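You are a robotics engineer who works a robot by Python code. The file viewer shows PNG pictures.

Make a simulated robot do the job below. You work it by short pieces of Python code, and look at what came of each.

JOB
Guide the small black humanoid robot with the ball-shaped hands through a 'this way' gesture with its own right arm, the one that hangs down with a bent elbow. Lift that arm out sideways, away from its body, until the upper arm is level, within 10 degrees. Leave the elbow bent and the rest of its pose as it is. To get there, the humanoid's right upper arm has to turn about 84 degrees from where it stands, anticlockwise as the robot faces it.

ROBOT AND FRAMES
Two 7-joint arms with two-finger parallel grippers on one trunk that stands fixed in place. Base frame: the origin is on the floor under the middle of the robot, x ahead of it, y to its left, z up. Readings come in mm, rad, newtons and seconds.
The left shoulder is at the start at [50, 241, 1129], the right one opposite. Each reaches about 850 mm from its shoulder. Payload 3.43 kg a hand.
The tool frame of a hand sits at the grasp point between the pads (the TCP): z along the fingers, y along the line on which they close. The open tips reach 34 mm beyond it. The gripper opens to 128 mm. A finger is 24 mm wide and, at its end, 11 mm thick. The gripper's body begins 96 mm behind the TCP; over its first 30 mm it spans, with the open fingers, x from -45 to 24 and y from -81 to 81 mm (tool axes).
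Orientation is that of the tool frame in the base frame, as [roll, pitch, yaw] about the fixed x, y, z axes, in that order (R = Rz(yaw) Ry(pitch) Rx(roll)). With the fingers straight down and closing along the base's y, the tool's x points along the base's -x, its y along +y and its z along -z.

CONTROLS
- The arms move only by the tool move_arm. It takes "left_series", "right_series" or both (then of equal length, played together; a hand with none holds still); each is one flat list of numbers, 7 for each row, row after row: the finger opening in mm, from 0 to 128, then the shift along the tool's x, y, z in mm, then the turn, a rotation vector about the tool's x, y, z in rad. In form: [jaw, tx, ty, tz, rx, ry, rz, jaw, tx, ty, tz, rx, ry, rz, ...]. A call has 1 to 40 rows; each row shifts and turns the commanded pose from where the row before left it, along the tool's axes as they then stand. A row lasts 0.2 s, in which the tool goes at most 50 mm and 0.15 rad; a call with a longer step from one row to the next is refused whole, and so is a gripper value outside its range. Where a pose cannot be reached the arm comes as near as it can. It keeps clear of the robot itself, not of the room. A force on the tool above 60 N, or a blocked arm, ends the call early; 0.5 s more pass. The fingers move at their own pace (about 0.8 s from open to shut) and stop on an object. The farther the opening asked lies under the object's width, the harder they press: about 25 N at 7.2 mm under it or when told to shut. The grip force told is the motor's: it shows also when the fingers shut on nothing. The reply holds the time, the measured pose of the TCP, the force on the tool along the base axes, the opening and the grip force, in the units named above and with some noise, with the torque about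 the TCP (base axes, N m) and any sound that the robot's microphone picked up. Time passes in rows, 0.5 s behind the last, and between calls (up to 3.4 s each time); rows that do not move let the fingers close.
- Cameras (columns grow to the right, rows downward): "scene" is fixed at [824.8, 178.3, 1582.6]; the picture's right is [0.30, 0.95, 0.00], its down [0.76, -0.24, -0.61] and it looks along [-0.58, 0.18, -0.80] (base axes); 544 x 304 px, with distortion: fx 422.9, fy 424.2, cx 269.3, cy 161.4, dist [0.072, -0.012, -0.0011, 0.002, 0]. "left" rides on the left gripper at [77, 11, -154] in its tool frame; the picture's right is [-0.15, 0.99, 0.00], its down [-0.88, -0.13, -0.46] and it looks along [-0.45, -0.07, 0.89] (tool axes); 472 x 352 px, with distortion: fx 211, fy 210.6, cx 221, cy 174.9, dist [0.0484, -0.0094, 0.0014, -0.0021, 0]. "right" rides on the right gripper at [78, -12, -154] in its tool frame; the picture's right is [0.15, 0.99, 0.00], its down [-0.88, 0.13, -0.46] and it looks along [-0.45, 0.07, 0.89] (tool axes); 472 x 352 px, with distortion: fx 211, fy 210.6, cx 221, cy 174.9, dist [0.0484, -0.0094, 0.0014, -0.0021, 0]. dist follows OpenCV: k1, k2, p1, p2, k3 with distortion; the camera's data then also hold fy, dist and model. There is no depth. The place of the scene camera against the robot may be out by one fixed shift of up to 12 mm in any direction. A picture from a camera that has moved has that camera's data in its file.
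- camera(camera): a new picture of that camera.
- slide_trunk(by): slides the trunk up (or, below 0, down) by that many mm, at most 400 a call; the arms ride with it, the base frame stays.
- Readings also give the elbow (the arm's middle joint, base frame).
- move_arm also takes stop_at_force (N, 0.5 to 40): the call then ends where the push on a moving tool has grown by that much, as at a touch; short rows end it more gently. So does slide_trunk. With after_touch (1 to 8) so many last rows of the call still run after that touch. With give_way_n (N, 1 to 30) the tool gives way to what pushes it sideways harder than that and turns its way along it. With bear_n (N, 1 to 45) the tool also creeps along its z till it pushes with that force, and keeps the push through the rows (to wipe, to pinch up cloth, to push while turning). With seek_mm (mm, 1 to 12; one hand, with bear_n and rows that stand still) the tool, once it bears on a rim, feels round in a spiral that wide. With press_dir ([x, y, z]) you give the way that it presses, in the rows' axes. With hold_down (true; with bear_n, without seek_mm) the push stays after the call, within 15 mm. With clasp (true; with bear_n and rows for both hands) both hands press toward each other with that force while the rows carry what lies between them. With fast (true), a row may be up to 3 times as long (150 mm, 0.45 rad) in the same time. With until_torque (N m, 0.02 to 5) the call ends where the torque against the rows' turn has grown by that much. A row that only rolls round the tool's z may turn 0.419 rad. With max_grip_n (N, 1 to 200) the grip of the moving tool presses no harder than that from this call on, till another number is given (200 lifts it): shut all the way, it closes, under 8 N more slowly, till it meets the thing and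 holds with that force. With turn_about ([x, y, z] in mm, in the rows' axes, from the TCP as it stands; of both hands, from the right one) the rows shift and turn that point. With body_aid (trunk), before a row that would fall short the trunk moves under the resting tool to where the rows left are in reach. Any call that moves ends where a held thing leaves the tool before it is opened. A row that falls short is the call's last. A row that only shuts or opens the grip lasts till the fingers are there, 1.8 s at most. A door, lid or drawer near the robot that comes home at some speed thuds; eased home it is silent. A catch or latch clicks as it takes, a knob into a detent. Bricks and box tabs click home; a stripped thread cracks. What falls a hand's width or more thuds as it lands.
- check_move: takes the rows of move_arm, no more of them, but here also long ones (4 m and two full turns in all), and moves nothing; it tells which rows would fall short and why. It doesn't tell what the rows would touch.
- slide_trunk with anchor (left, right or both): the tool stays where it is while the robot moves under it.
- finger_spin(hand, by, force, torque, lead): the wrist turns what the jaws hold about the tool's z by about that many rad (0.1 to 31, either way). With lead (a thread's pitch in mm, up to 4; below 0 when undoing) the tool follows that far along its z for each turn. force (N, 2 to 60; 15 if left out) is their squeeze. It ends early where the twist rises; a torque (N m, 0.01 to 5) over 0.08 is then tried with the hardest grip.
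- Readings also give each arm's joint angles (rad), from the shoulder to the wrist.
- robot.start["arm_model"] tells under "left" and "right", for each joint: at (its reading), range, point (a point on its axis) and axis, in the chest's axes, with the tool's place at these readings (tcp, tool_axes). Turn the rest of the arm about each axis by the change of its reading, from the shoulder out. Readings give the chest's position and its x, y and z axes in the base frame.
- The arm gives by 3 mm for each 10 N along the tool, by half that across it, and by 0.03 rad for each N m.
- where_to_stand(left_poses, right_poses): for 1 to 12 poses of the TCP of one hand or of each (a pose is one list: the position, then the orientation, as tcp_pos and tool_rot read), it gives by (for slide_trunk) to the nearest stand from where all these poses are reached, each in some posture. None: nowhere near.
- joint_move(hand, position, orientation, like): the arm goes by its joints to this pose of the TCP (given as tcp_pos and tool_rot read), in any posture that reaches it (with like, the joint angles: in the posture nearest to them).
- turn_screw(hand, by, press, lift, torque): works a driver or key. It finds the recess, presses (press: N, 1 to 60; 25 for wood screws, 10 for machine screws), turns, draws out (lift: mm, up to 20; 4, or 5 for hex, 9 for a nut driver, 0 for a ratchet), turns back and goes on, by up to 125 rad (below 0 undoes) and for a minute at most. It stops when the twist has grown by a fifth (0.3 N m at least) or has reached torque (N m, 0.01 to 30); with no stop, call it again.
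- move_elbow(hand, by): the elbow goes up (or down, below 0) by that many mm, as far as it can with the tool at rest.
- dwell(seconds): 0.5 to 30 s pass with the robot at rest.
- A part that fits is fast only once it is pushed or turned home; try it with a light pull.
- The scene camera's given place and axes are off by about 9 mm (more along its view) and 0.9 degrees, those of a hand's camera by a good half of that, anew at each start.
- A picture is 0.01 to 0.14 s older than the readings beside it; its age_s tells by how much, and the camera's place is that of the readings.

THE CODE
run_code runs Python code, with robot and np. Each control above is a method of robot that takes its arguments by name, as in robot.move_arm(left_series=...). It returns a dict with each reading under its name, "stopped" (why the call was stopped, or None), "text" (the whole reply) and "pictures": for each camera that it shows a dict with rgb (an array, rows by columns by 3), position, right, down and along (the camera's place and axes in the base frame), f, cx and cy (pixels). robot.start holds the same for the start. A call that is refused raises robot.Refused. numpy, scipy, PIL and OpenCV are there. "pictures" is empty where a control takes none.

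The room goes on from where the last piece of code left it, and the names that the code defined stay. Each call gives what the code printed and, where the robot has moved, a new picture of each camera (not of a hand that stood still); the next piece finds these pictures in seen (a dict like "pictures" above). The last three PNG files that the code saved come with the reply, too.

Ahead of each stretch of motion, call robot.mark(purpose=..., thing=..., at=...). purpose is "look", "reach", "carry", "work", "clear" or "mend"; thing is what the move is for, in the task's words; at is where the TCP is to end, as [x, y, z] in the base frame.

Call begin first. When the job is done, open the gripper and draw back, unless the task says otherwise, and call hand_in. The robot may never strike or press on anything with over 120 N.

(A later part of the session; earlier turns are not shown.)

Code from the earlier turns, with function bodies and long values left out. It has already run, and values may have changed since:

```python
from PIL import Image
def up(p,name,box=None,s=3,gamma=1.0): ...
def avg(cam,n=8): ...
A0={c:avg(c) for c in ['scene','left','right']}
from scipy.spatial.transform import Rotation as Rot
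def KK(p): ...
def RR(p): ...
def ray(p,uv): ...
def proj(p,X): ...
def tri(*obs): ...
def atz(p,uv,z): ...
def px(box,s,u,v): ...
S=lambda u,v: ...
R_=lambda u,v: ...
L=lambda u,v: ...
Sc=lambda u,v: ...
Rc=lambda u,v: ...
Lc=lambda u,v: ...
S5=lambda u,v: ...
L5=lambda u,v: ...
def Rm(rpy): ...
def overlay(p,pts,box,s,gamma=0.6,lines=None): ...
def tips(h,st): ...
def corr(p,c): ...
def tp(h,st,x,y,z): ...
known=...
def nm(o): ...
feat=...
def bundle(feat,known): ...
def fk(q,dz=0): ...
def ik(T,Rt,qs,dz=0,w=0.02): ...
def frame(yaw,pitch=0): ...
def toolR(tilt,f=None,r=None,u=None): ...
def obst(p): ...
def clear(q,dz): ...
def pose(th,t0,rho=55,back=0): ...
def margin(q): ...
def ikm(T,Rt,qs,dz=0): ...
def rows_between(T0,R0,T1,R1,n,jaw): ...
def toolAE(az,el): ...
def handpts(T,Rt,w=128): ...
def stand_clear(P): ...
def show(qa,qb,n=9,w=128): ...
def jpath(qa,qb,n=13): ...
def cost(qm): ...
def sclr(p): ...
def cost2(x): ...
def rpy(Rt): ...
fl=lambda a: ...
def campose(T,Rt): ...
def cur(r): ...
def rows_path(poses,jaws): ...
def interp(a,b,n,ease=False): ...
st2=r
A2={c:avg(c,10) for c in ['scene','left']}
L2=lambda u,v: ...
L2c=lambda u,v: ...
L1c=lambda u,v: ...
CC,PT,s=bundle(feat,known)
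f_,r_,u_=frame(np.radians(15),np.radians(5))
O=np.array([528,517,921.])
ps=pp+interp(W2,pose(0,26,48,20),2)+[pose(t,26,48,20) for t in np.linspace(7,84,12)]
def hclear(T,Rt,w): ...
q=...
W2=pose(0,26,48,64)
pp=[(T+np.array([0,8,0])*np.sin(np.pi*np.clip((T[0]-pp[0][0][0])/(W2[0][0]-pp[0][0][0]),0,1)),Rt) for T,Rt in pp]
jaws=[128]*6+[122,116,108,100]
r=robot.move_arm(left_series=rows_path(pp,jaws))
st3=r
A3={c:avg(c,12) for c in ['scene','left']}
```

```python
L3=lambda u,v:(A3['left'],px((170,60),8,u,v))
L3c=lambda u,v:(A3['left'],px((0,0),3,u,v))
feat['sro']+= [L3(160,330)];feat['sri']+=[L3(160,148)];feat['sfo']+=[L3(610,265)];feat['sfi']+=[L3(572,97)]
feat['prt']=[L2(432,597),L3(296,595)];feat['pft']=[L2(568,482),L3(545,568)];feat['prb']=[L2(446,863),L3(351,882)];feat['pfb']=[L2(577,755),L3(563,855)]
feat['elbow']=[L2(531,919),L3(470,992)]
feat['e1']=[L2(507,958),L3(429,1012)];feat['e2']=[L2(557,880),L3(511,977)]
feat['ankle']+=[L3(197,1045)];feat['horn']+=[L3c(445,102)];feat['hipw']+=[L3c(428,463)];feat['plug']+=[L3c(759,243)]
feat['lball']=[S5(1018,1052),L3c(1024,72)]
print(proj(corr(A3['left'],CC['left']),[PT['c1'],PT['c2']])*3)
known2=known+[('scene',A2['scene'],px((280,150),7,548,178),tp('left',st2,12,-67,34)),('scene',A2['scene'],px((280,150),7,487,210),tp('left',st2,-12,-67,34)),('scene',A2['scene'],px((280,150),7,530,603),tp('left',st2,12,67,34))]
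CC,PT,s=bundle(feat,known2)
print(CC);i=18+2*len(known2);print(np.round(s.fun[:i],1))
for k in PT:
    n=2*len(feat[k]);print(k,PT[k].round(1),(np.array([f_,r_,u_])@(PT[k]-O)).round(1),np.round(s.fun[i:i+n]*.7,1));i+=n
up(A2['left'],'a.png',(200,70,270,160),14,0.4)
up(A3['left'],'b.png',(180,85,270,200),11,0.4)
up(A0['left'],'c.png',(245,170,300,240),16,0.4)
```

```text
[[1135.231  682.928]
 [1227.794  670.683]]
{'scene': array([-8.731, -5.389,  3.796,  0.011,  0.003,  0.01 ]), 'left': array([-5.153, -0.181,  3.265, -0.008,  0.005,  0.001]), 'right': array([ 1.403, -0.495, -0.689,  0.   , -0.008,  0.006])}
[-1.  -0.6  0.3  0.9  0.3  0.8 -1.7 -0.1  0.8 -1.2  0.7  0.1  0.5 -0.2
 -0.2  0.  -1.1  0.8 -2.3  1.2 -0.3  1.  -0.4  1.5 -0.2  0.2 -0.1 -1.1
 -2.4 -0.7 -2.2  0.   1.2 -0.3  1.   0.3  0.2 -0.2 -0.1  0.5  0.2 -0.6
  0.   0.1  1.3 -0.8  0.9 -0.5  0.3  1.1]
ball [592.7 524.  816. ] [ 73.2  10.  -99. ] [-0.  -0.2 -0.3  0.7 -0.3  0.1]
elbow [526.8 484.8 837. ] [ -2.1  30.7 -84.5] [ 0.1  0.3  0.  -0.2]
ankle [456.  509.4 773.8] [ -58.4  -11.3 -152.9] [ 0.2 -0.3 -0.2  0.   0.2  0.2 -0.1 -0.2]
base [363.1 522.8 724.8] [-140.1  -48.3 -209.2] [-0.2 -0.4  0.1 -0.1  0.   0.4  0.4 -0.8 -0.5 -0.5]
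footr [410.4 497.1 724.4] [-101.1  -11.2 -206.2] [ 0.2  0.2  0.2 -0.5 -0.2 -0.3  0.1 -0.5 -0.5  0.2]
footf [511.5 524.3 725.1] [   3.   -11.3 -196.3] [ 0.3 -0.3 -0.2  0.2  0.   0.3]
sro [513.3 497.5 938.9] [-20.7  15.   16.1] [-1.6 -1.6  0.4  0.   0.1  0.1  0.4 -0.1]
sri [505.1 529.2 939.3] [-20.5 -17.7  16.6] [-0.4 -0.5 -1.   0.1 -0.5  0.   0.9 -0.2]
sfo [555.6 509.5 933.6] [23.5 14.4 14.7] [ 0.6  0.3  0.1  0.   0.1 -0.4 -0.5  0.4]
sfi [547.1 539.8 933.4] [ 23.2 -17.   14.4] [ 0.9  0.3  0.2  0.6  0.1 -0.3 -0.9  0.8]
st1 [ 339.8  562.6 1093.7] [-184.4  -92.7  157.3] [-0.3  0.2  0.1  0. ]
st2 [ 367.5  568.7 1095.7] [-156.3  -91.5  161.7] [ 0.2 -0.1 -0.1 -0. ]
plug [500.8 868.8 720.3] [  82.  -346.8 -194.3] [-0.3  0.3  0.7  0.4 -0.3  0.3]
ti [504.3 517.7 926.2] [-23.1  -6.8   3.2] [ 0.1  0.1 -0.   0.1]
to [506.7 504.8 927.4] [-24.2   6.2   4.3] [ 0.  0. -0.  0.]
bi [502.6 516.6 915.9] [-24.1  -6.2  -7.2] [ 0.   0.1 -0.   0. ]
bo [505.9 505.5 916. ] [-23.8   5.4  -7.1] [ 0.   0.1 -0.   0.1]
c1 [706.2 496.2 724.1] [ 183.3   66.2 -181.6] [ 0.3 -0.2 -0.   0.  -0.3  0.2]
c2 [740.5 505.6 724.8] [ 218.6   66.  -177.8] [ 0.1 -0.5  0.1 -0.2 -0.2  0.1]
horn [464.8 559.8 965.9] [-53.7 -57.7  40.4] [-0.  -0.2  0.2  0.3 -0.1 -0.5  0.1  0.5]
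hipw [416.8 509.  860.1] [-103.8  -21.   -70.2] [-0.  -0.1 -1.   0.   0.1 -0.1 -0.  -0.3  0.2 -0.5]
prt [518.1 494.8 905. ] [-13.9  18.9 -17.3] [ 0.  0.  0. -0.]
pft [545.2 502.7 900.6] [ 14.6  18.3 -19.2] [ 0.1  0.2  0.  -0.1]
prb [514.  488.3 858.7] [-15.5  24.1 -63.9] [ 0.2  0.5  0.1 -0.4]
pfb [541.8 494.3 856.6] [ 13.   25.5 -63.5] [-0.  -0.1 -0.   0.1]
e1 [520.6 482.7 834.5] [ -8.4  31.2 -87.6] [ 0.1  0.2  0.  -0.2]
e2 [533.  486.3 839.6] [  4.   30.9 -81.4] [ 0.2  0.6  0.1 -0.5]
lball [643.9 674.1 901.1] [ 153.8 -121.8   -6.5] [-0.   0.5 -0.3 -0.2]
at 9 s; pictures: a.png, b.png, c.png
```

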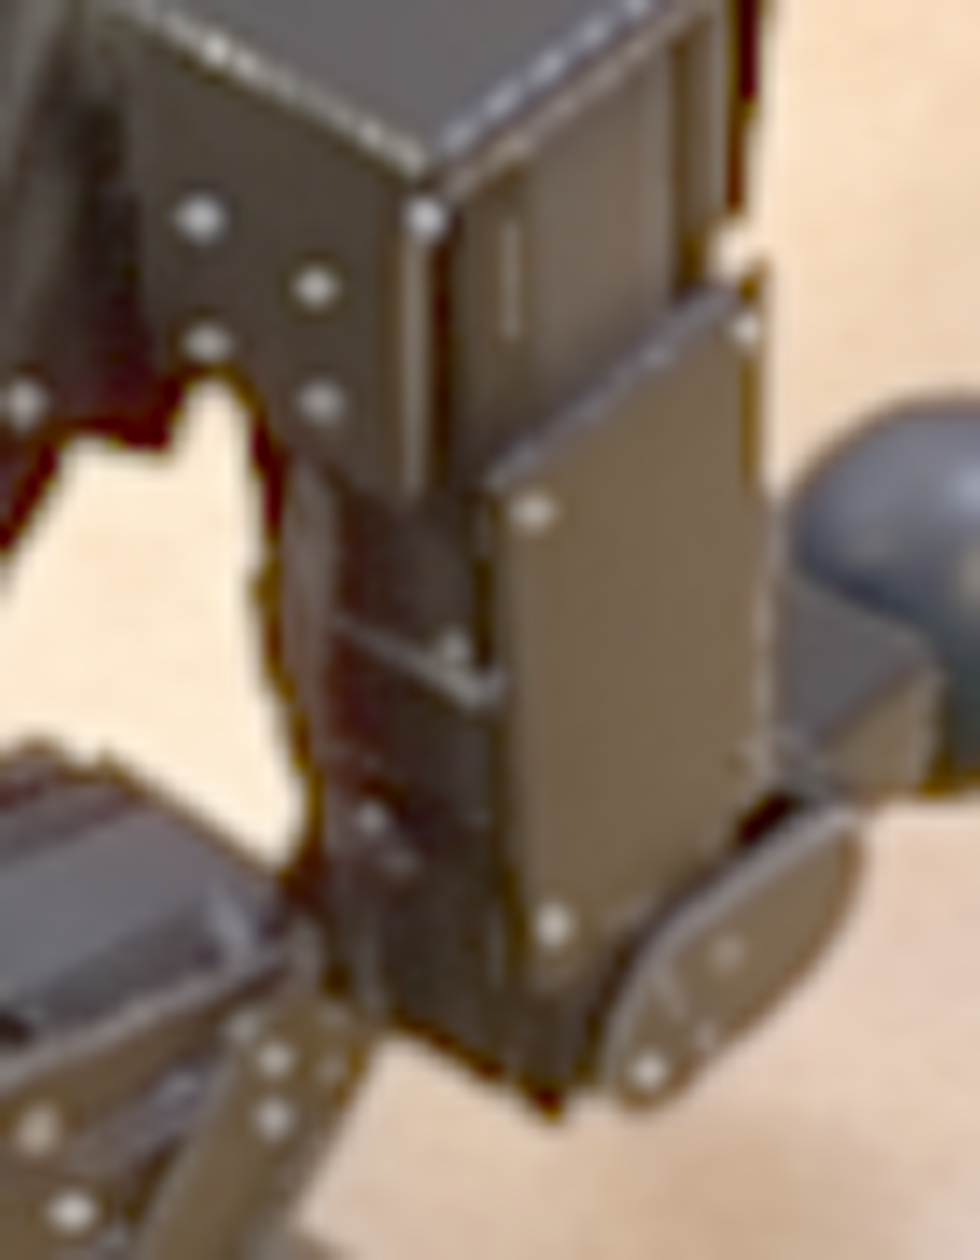

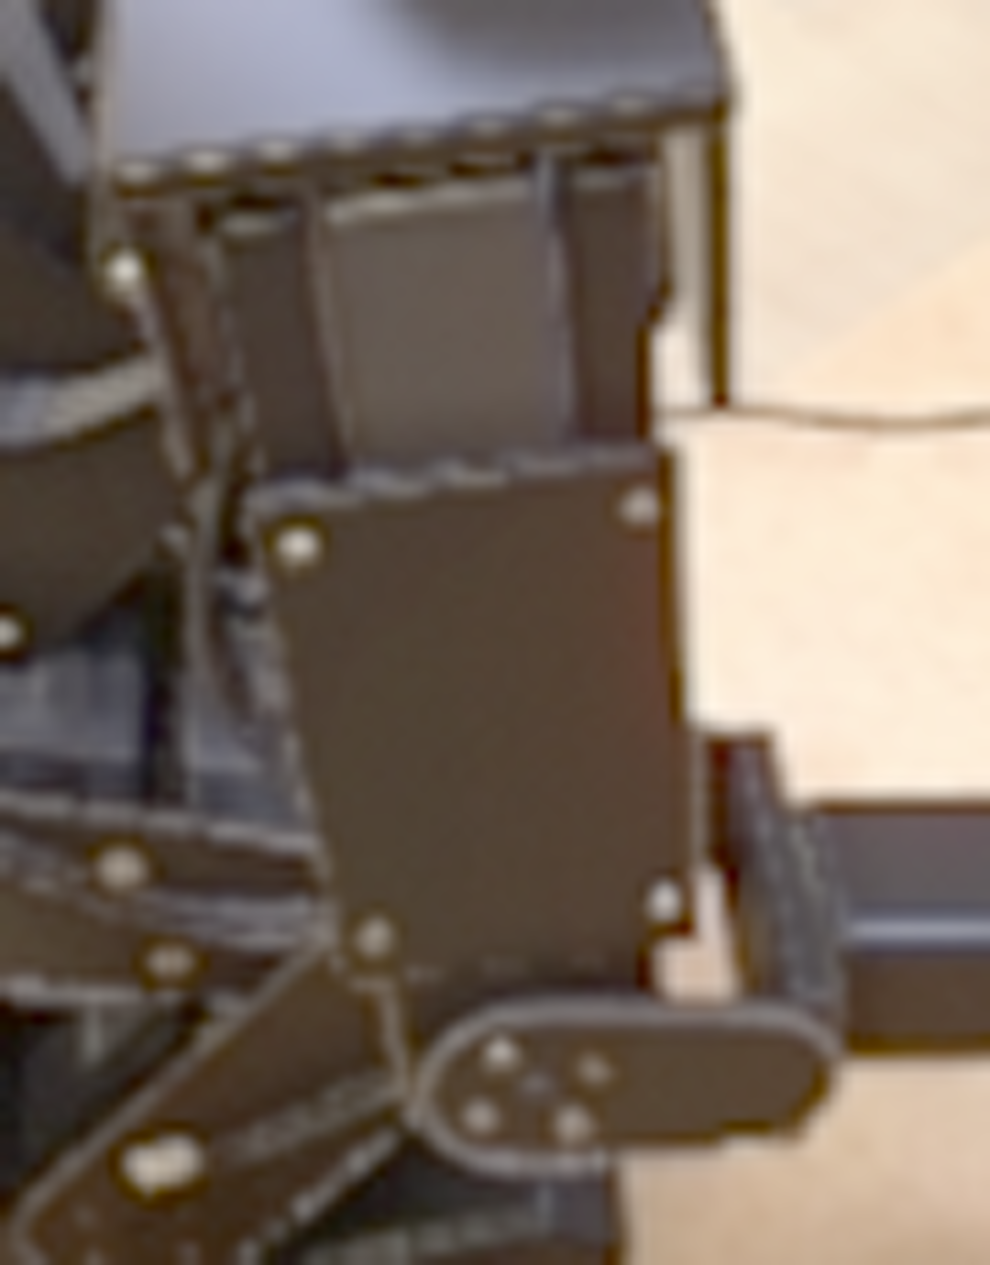

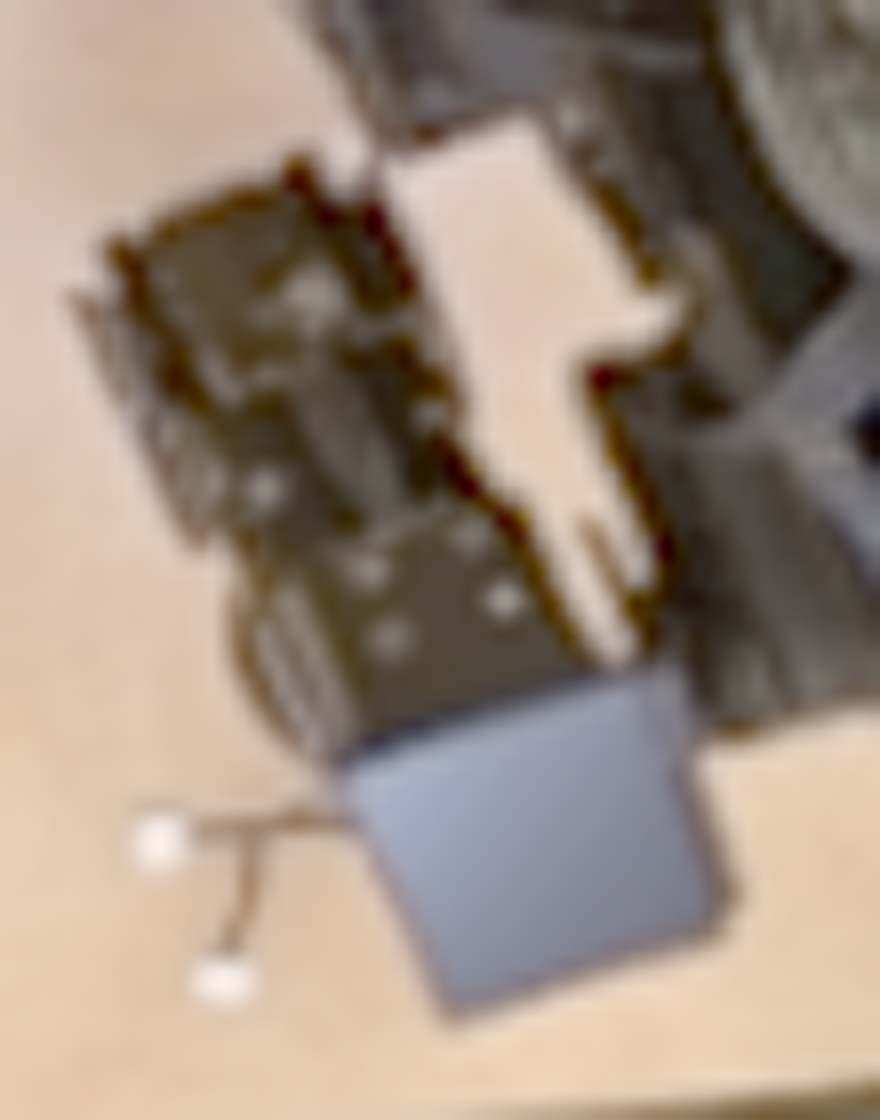

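```python
f_,r_,u_=frame(np.radians(15),np.radians(7))
F=np.array([f_,r_,u_])
ax=np.mean([PT[k] for k in('ti','to','bi','bo')],0)
mid=np.mean([PT[k] for k in('prt','pft','prb','pfb','elbow')],0)
O=ax+f_*((mid-ax)@f_)
print(O)
for k in ['sro','sri','sfo','sfi','ti','to','bi','bo','prt','pft','prb','pfb','elbow','ball']: print(k,(F@(PT[k]-O)).round(1))
l0,l2,l3=[corr(A['left'],CC['left']) for A in(A0,A2,A3)];sc=corr(A0['scene'],CC['scene'])
def onplane(p,uv,n,d):
    o,v=ray(p,uv);t=(d-(o-O)@n)/(v@n);return F@(o+v*t-O)
for a,b in [((550,317),(530,385)),((511,415),(470,401)),((556,413),(540,427)),((550,317),(528,325)),((605,298),(572,330))]:
    X,e=tri((l2,L2c(*a)[1]),(l3,L3c(*b)[1]));print('torso',(F@(X-O)).round(),e)
print('Ubase',onplane(l3,L3(640,735)[1],r_,-13),onplane(l3,L3(600,735)[1],r_,-13),onplane(l3,L3(660,935)[1],r_,28))
print('plate',[onplane(l3,L3(*a)[1],r_,d).round(1) for a,d in [((262,565),17.5),((572,523),17.5),((587,880),24),((328,912),24)]])
W=lambda *a:O+np.array(a)@F
def fingerlines(T,Rt,w):
    return [np.array([[x,s*w/2,z] for x,z in[(12,-40),(12,34),(-12,34),(-12,-40)]])@Rt.T+T for s in(-1,1)]
G=pose(0,26,48,15)
ln=fingerlines(*G,35)+[np.array([W(-40,0,0),W(40,0,0)])]
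Image.fromarray(overlay(l2,[O],(170,40,300,180),8,0.45,ln)).save('a.png')
Image.fromarray(overlay(l3,[O],(170,60,320,220),7,0.45,ln)).save('b.png')
Image.fromarray(overlay(l0,[O],(235,150,335,245),10,0.45,ln)).save('c.png')
print(G[0],Rm(st3['left_tool_rot']).T@(G[0]-st3['left_tcp_pos']))
```

```text
[528.543 517.507 918.404]
sro [-22.2  15.4  17.9]
sri [-22.1 -17.3  18.4]
sfo [22.  14.8 18. ]
sfi [ 21.7 -16.7  17.7]
ti [-24.2  -6.5   4.9]
to [-25.3   6.6   6. ]
bi [-24.8  -5.9  -5.5]
bo [-24.5   5.7  -5.4]
prt [-14.2  19.2 -15.2]
pft [ 14.3  18.6 -16.2]
prb [-14.2  24.5 -61.9]
pfb [ 14.3  25.8 -60.5]
elbow [ -0.1  31.1 -82. ]
ball [ 75.7  10.3 -93.9]
torso [-50. -30. -32.] [10.6, 10.6]
torso [-80. -34. -53.] [0.3, 0.3]
torso [-57. -37. -74.] [0.3, 0.3]
torso [-48. -37. -23.] [0.1, 0.1]
torso [-30. -23. -18.] [0.2, 0.2]
Ubase [ 30.46  -13.    -81.964] [ 24.211 -13.    -80.863] [ 27.148  28.    -78.174]
plate [array([-17.5,  17.5, -11.8]), array([ 17.6,  17.5, -11.2]), array([ 17.6,  24. , -68.8]), array([-18.4,  24. , -69.3])]
[528.485 498.339 877.549] [-0.671  0.933 50.046]
at 9 s; pictures: a.png, b.png, c.png
```

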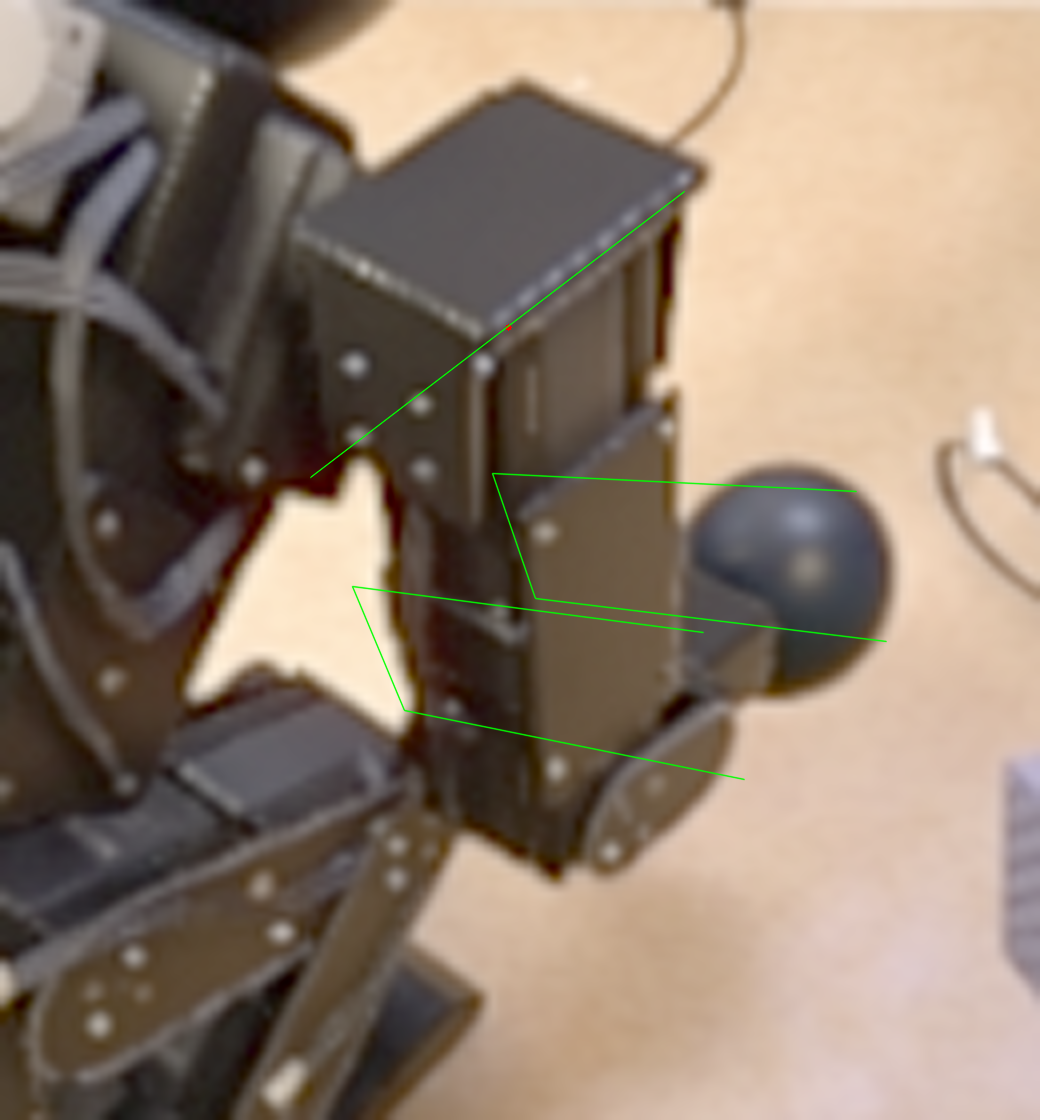

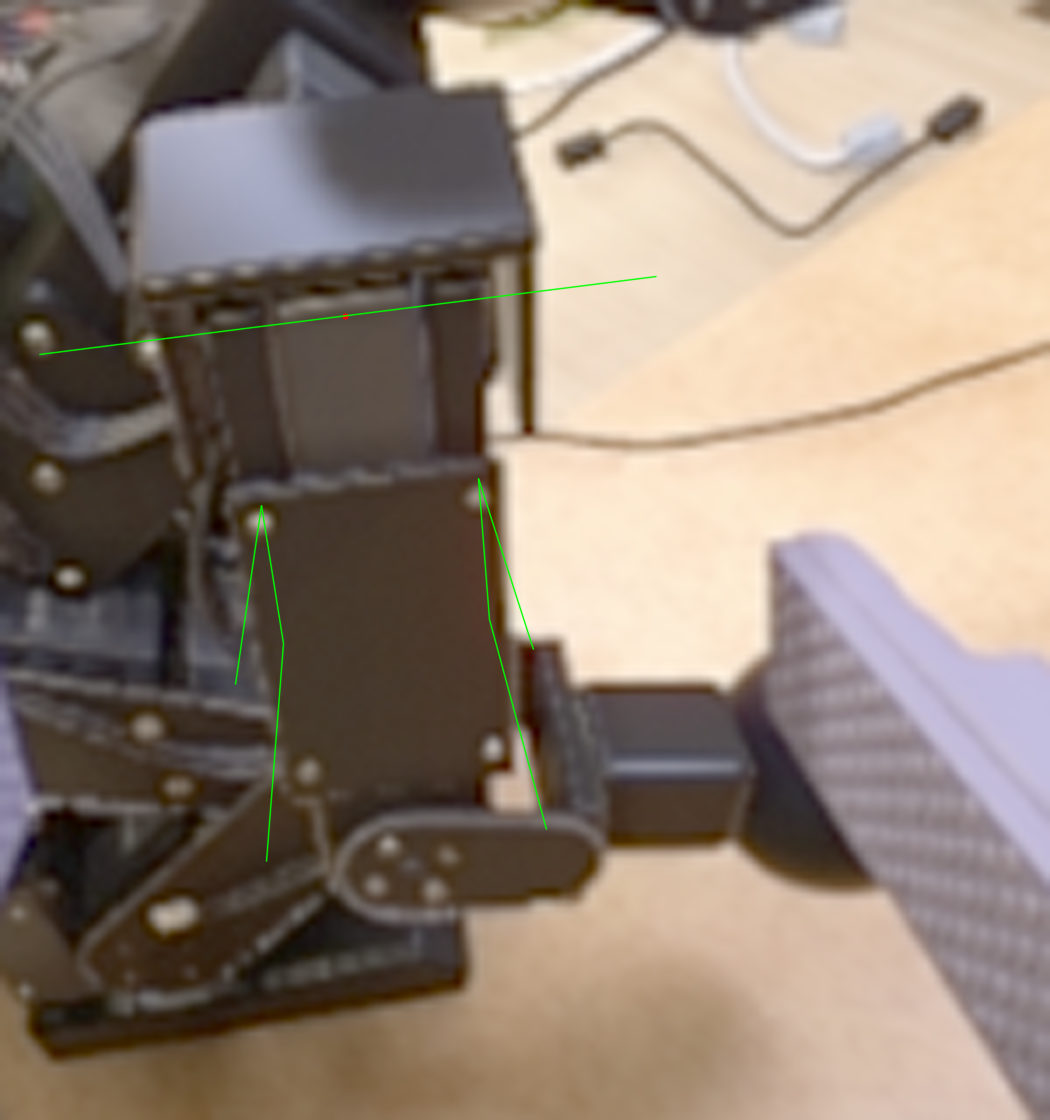

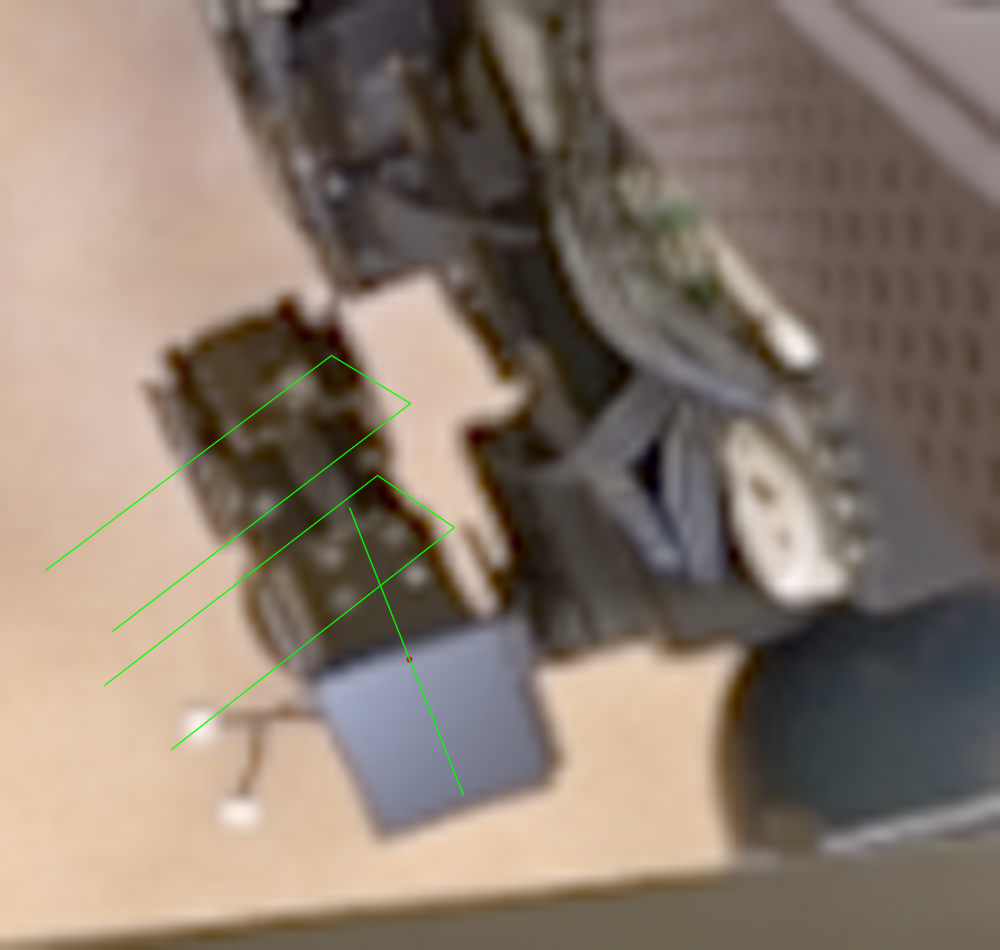

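```python
O=O-0.4*r_
G=pose(0,26,48,15)
pp=[W2]+interp(W2,G,5,True)
robot.mark(purpose='reach',thing="the humanoid's right upper arm",at=fl(G[0]))
r=robot.move_arm(left_series=rows_path(pp,[88,76,64,54,48]))
print(r['text']);st4=r
print('err',G[1].T@(cur(r)[0]-G[0]),Rot.from_matrix(G[1].T@cur(r)[1]).as_rotvec())
A4={c:avg(c,10) for c in ['scene','left']}
l4=corr(A4['left'],CC['left'])
Image.fromarray(overlay(l4,[PT[k] for k in ['sro','sri','sfo','sfi','prt','pft','prb','pfb','elbow']],(150,70,320,250),7,0.5)).save('a.png')
up(A4['scene'],'b.png',(320,170,450,304),8,0.5)
```

```text
t: 10.4
left_tcp_pos: [526.8, 498.9, 876.8]
left_tool_rot: [-2.862, -1.095, 1.582]
left_ft_force: [0.2, -0.2, -0.5]
left_torque: [-0.03, 0.0, -0.02]
left_grip_width: 48.0
left_grasp_force: 0.1
left_joint angles: [1.564, 0.473, -2.19, 0.902, 1.147, -1.857, -0.965]
left_elbow: [333.0, 368.9, 1108.9]
right_tcp_pos: [437.7, 50.9, 1052.7]
right_tool_rot: [-3.141, 0.0, 3.141]
right_ft_force: [0.1, 0.1, 1.0]
right_torque: [0.01, -0.04, 0.0]
right_grip_width: 127.9
right_grasp_force: 0.0
right_joint angles: [1.881, 0.017, -1.449, 1.286, -1.304, 1.773, -1.826]
right_elbow: [346.2, -228.5, 1224.1]
left joints allow a turn about the tool's z of: [2.094, -4.014]
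trunk travel left (down, up): [-299.0, 102.0]
chest position: [-0.2, -0.7, 1123.9]
chest axes: [[1.0, 0.0, 0.0002], [0.0, 1.0, 0.0001], [-0.0002, -0.0001, 1.0]]
err [-0.578 -1.38   0.924] [ 0.001 -0.006  0.004]
at 10 s; pictures: scene, left, a.png, b.png
```

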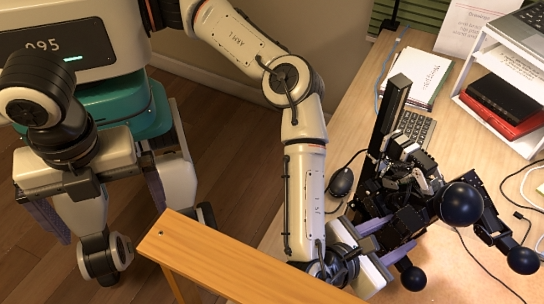

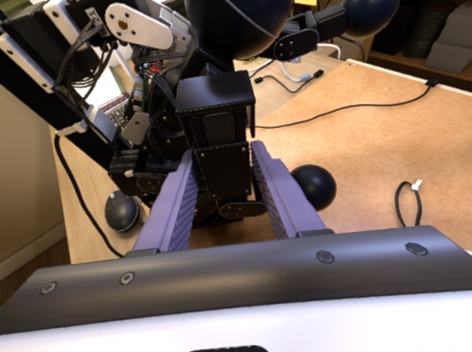

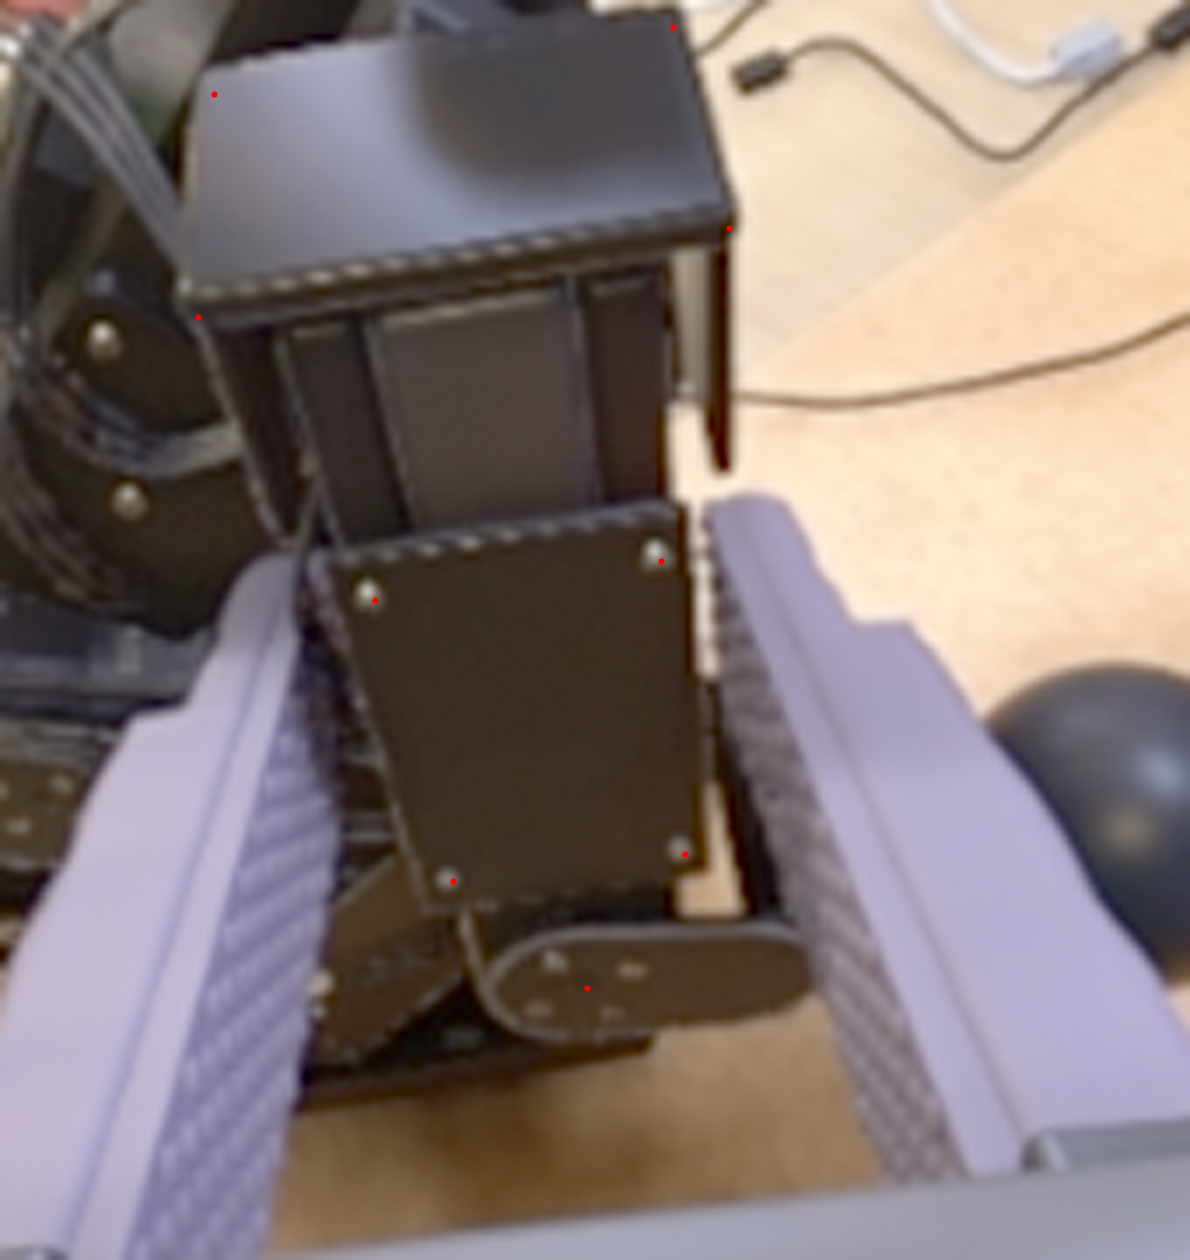

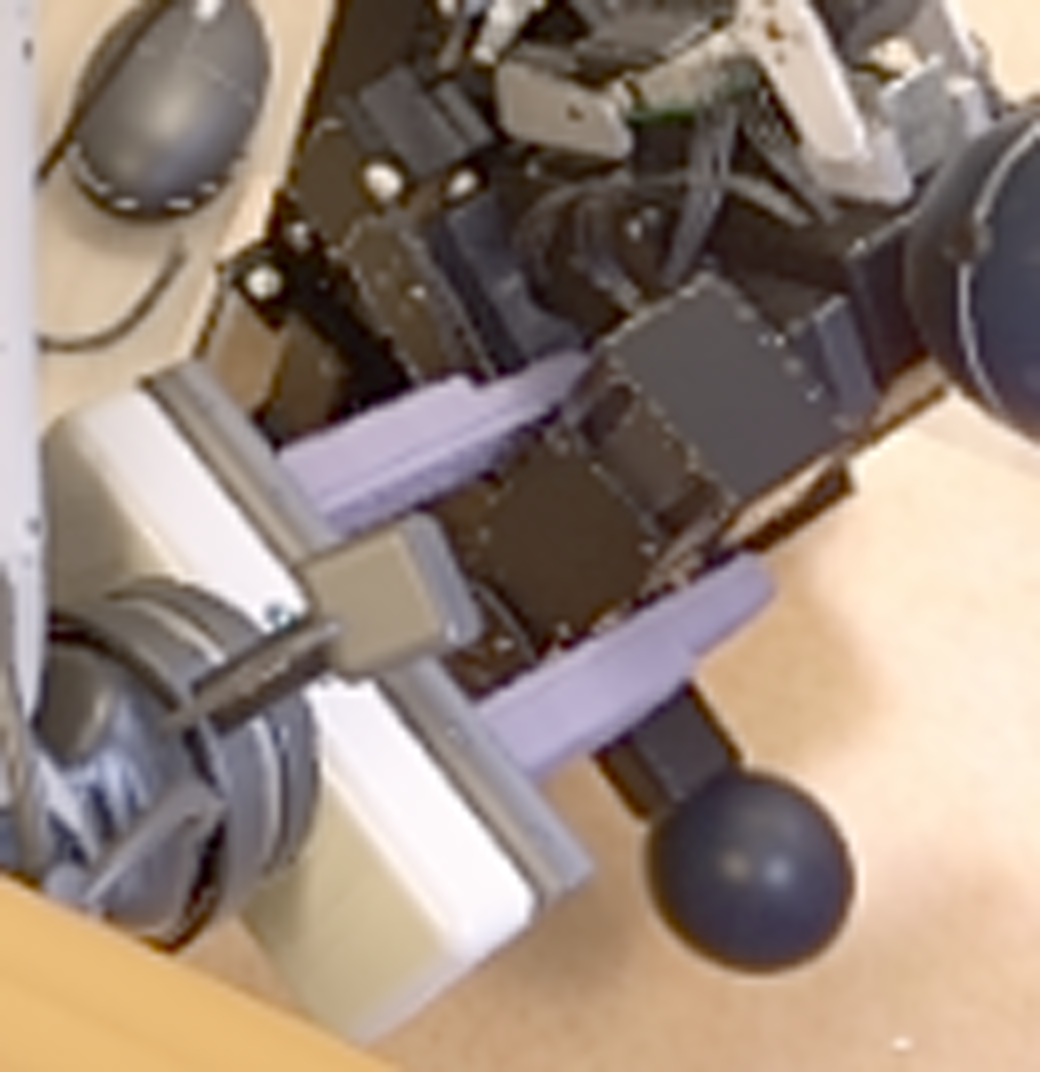

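```python
L4=lambda u,v:(A4['left'],px((150,70),7,u,v))
for k,a in dict(sro=(187,298),sri=(200,72),sfo=(733,210),sfi=(680,8),prt=(368,593),pft=(655,551),prb=(447,879),pfb=(679,847),elbow=(584,988),e1=(537,1010),e2=(632,970),plug=(760,73)).items(): feat[k].append(L4(*a))
feat['sro']=[o for o in feat['sro'] if o[0] is not A0['scene']]
feat['t1']=[L2c(511,415),L3c(470,401)];feat['t2']=[L2c(550,317),L3c(528,325),L4(102,337)]
known3=known2+[('left',A4['left'],px((150,70),7,298,552),tp('left',st4,12,-26,34)),('left',A4['left'],px((150,70),7,704,505),tp('left',st4,12,26,34))]
CC,PT,s=bundle(feat,known3)
print(CC);i=18+2*len(known3);print(np.round(s.fun[:i],1))
T4,R4=cur(st4)
for k in PT:
    n=2*len(feat[k]);print(k,(F@(PT[k]-O)).round(1),'tool',(R4.T@(PT[k]-T4)).round(1),np.round(s.fun[i:i+n]*.7,1));i+=n
```

```text
{'scene': array([-8.489, -4.604,  3.069,  0.012,  0.003,  0.01 ]), 'left': array([-4.694,  0.852,  2.735, -0.005,  0.003,  0.   ]), 'right': array([ 1.429, -0.477, -0.702,  0.   , -0.008,  0.005])}
[-0.9 -0.5  0.3  1.   0.3  0.9 -1.6  0.3  0.7 -0.8  0.5  0.1  0.5 -0.2
 -0.2  0.  -1.2  0.8 -2.5  1.1 -0.6  1.  -0.7  1.5 -0.1 -0.  -0.  -1.2
 -2.3 -1.2 -2.2 -0.6  0.7 -0.7  0.5 -0.2  0.2 -0.3 -0.1  0.5  0.2 -0.6
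  0.   0.2  1.1 -0.9  0.7 -0.6  0.1  1.   3.5  0.2  1.1 -1.4]
ball [ 76.   10.6 -93.9] tool [-42.9  77.6  29.5] [-0.  -0.2 -0.3  0.9 -0.4  0.1]
elbow [ -0.2  31.9 -82.1] tool [-42.1   1.4   5.2] [ 0.2  0.4 -0.1 -0.2  0.1 -0.1]
ankle [ -54.   -10.7 -152.7] tool [-86.6 -52.1  74.8] [ 0.1 -0.3 -0.2  0.   0.2  0.2  0.  -0.3]
base [-133.8  -48.  -212.2] tool [-123.8 -131.6  134.8] [-0.2 -0.3  0.1 -0.2  0.2  0.5  0.4 -0.8 -0.6 -0.4]
footr [ -94.9  -10.8 -207.9] tool [-136.2  -92.8   99.5] [ 0.1  0.2  0.2 -0.5  0.  -0.3  0.1 -0.4 -0.5  0.2]
footf [   9.2  -10.9 -194. ] tool [-123.3   11.2   93.2] [ 0.3 -0.3 -0.2  0.3 -0.   0.3]
sro [-22.6  16.   18.5] tool [ 55.1 -21.5 -25.2] [ 0.2  0.2 -0.1 -0.2 -0.5 -0.9  0.3  1.4]
sri [-22.6 -16.9  19.2] tool [ 70.3 -21.5   4. ] [-0.6 -1.1 -1.   0.2 -1.  -0.5  0.  -1.2  0.6  1.5]
sfo [22.6 14.9 18. ] tool [ 55.3  23.7 -24. ] [ 0.7  0.4  0.3  0.3  0.  -0.7 -0.2 -0.3 -0.2  1.3]
sfi [ 22.6 -16.7  18. ] tool [69.3 23.6  4.3] [ 1.2  0.4  0.5  1.   0.2 -0.8 -0.3 -0.  -0.4  1.4]
st1 [-190.2  -92.2  153.7] tool [ 223.5 -189.8   12.1] [-0.2  0.2  0.1  0. ]
st2 [-162.4  -91.   159.1] tool [ 227.9 -162.     8.5] [ 0.2 -0.2 -0.1 -0. ]
plug [  87.9 -345.7 -187.2] tool [ 31.7  89.7 390.1] [-0.1  0.1  1.   1.  -0.1  0.2 -0.2  0.5]
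ti [-24.   -6.2   4.7] tool [ 52.5 -22.8   0.8] [ 0.1  0.1 -0.   0.1]
to [-25.    6.9   5.7] tool [ 47.6 -23.9 -11.3] [ 0.  0. -0.  0.]
bi [-24.6  -5.6  -5.8] tool [ 42.9 -23.4   5. ] [ 0.   0.1 -0.   0. ]
bo [-24.2   6.1  -5.7] tool [ 37.8 -23.   -5.5] [ 0.   0.1 -0.   0.1]
c1 [ 189.9   66.8 -173.9] tool [-139.   191.9   14.5] [ 0.5  0.1 -0.1  0.3 -0.2  0.4]
c2 [ 224.9   66.6 -168.6] tool [-134.   226.9   12.1] [ 0.2 -0.2  0.   0.1 -0.1  0.3]
horn [-56.1 -57.1  41.2] tool [107.7 -55.1  30.4] [-0.  -0.3  0.1  0.2 -0.2 -0.7  0.2  0.5]
hipw [-102.4  -20.4  -71.5] tool [  -9.8 -100.9   47.5] [-0.1 -0.2 -1.2  0.  -0.1 -0.2 -0.1 -0.4  0.3 -0.6]
prt [-14.4  19.9 -14.9] tool [ 23.4 -13.2 -13.8] [-0.1 -0.  -0.4 -0.4  0.3  0.3]
pft [ 14.3  19.  -15.9] tool [ 23.   15.5 -12.6] [-0.1  0.  -0.3 -0.7  0.3  0.5]
prb [-14.4  25.3 -61.7] tool [-20.9 -13.    2.1] [ 0.2  0.5 -0.3 -0.5  0.3  0. ]
pfb [ 14.1  26.3 -60.3] tool [-19.9  15.5   0.5] [-0.2 -0.1 -0.4 -0.3  0.3  0.4]
e1 [ -6.6  32.7 -85. ] tool [-45.1  -5.    5.9] [ 0.3  0.4 -0.3 -0.1  0.3 -0.2]
e2 [  6.2  31.8 -79.1] tool [-39.3   7.7   4. ] [ 0.3  0.7  0.2 -0.5 -0.1 -0. ]
lball [ 153.4 -121.     1.7] tool [101.5 154.4 104.9] [-0.   0.5 -0.3 -0.2]
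t1 [-80.2 -33.9 -53.3] tool [ 12.6 -78.8  51.6] [ 0.1  0.2  0.  -0.2]
t2 [-48.9 -35.4 -22.1] tool [ 41.4 -47.6  39. ] [-0.1 -0.4 -1.  -0.5  0.6  1.2]
at 10 s; pictures: none, as the robot has not moved
```

```python
robot.mark(purpose='reach',thing="the humanoid's right upper arm",at=fl(T4+R4@[0,1.7,0]))
r=robot.move_arm(left_series=[41,0,1.7,0,0,0,0]+[0,0,0,0,0,0,0]*3,max_grip_n=30)
print(r['text']);st5=r
def ft(r):
    T,Rt=cur(r);Fv=np.array(r['left_ft_force']);Mv=np.array(r['left_torque'])
    Mo=Mv+np.cross((T-O)/1000,Fv)
    print('F fru',(F@Fv).round(1),'F tool',(Rt.T@Fv).round(1),'M about shoulder fru',(F@Mo).round(3),'TCP fru',(F@(T-O)).round(1))
ft(r)
A5={c:avg(c,8) for c in ['scene','left']}
l5=corr(A5['left'],CC['left'])
Image.fromarray(overlay(l5,[PT[k] for k in ['sro','sri','sfo','sfi','prt','pft','prb','pfb','elbow','ball']],(150,70,340,250),6,0.5)).save('a.png')
```

```text
t: 11.6
left_tcp_pos: [528.3, 498.3, 876.0]
left_tool_rot: [-2.86, -1.095, 1.582]
left_ft_force: [1.0, -0.4, 0.6]
left_mean force: [-0.43, -0.21, -0.4]
left_torque: [-0.02, -0.01, -0.01]
left_grip_width: 35.8
left_grasp_force: 25.5
left_joint angles: [1.56, 0.466, -2.189, 0.887, 1.145, -1.855, -0.974]
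left_elbow: [334.3, 365.0, 1111.7]
right_tcp_pos: [437.8, 51.0, 1052.6]
right_tool_rot: [-3.141, 0.0, 3.141]
right_ft_force: [0.9, -0.3, 0.0]
right_mean force: [0.02, -0.2, 0.2]
right_torque: [0.0, -0.01, 0.0]
right_grip_width: 127.9
right_grasp_force: 0.1
right_joint angles: [1.881, 0.017, -1.449, 1.286, -1.304, 1.773, -1.826]
right_elbow: [346.2, -228.5, 1224.1]
left joints allow a turn about the tool's z of: [1.92, -4.014]
trunk travel left (down, up): [-299.0, 102.0]
chest position: [-0.0, -0.6, 1123.9]
chest axes: [[1.0, 0.0, 0.0], [0.0, 1.0, 0.0], [0.0, 0.0, 1.0]]
F fru [0.8 0.6 0.7] F tool [ 0.3  0.8 -0.9] M about shoulder fru [-0.061  0.038  0.002] TCP fru [  0.   18.9 -42.7]
at 12 s; pictures: scene, left, a.png
```

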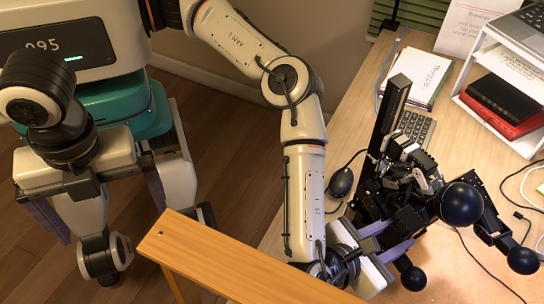

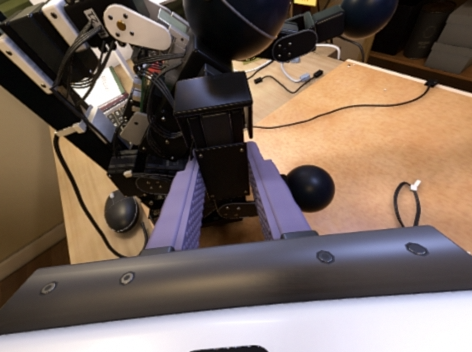

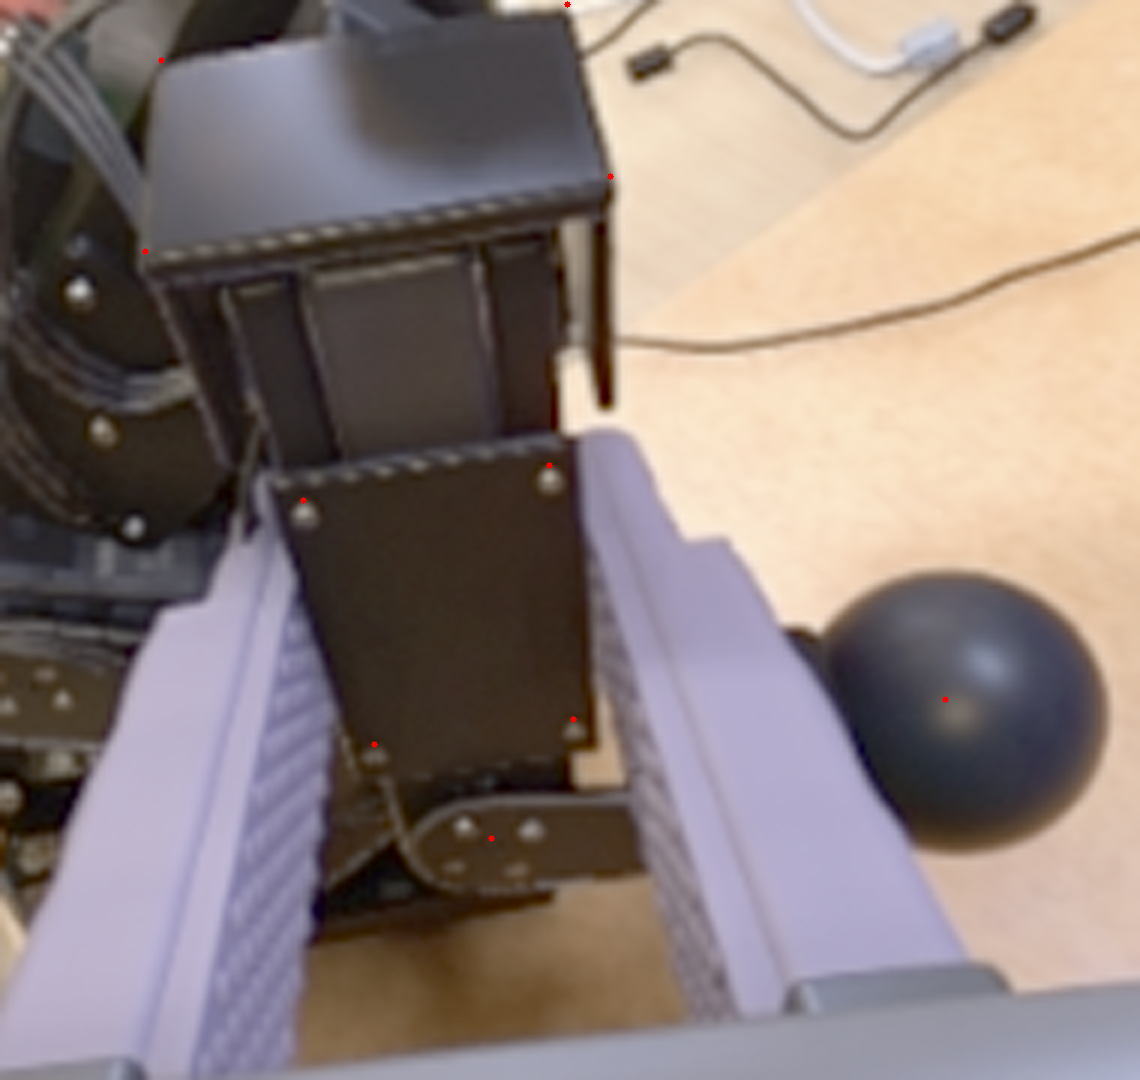

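```python
Gc=(O+np.array([0,18.9,-42.4])@F,cur(st5)[1])
def arc(p,deg,c=None):
    c=O if c is None else c
    D=Rot.from_rotvec(-f_*np.radians(deg)).as_matrix();return c+D@(p[0]-c),D@p[1]
full=[arc(Gc,t) for t in np.linspace(0,84,22)]
print(robot.check_move(left_series=rows_path(full,[0]*40))['text'])
pp=[arc(Gc,t) for t in (0,2,5,9,13,17,21,24)]
robot.mark(purpose='work',thing="the humanoid's right upper arm",at=fl(arc(Gc,84)[0]))
r=robot.move_arm(left_series=rows_path(pp,[0]*40),stop_at_force=30)
print(r['text']);st6=r;ft(r)
def ang(r):
    rv=Rot.from_matrix(cur(r)[1]@Gc[1].T).as_rotvec();return np.degrees(F@rv).round(2)
print(ang(r),F@(cur(r)[0]-pp[-1][0]))
A6={c:avg(c,8) for c in ['scene','left']}
armk=['prt','pft','prb','pfb','elbow','ball'];fixk=['sro','sri','sfo','sfi','horn','t1','t2','hipw','ankle','lball']
def armpts(deg): return [arc((PT[k],np.eye(3)),deg)[0] for k in armk]
def chk(A,deg):
    pts=armpts(deg)+[PT[k] for k in fixk]
    Image.fromarray(overlay(corr(A['left'],CC['left']),pts,(100,0,380,250),4,0.5)).save('a.png')
    Image.fromarray(overlay(corr(A['scene'],CC['scene']),pts,(320,140,544,304),5,0.5)).save('b.png')
chk(A6,-ang(r)[0])
```

```text
every row is in reach
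t: 13.4
left_tcp_pos: [533.0, 484.8, 885.7]
left_tool_rot: [-2.98, -0.696, 1.725]
left_ft_force: [-4.1, -0.6, -0.5]
left_torque: [0.29, -0.14, 0.06]
left_grip_width: 35.8
left_grasp_force: 25.3
left_joint angles: [1.655, 0.632, -1.991, 0.977, 1.307, -1.78, -1.045]
left_elbow: [310.3, 411.9, 1138.2]
right_tcp_pos: [437.7, 51.0, 1052.7]
right_tool_rot: [-3.141, 0.0, 3.141]
right_ft_force: [0.0, 0.6, -0.1]
right_torque: [-0.05, -0.03, -0.01]
right_grip_width: 127.9
right_grasp_force: 0.1
right_joint angles: [1.881, 0.017, -1.449, 1.286, -1.304, 1.773, -1.826]
right_elbow: [346.2, -228.5, 1224.1]
left joints allow a turn about the tool's z of: [1.92, -4.014]
trunk travel left (down, up): [-299.0, 102.0]
chest position: [-0.2, -0.6, 1123.9]
chest axes: [[1.0, 0.0, 0.0003], [0.0, 1.0, 0.0], [-0.0003, 0.0, 1.0]]
F fru [-4.  -0.5 -1. ] F tool [-0.3 -4.   1.1] M about shoulder fru [ 0.284  0.078 -0.044] TCP fru [ -0.1  33.1 -33. ]
[-23.39   0.19  -0.17] [-0.143 -1.366 -1.92 ]
at 13 s; pictures: scene, left, a.png, b.png
```

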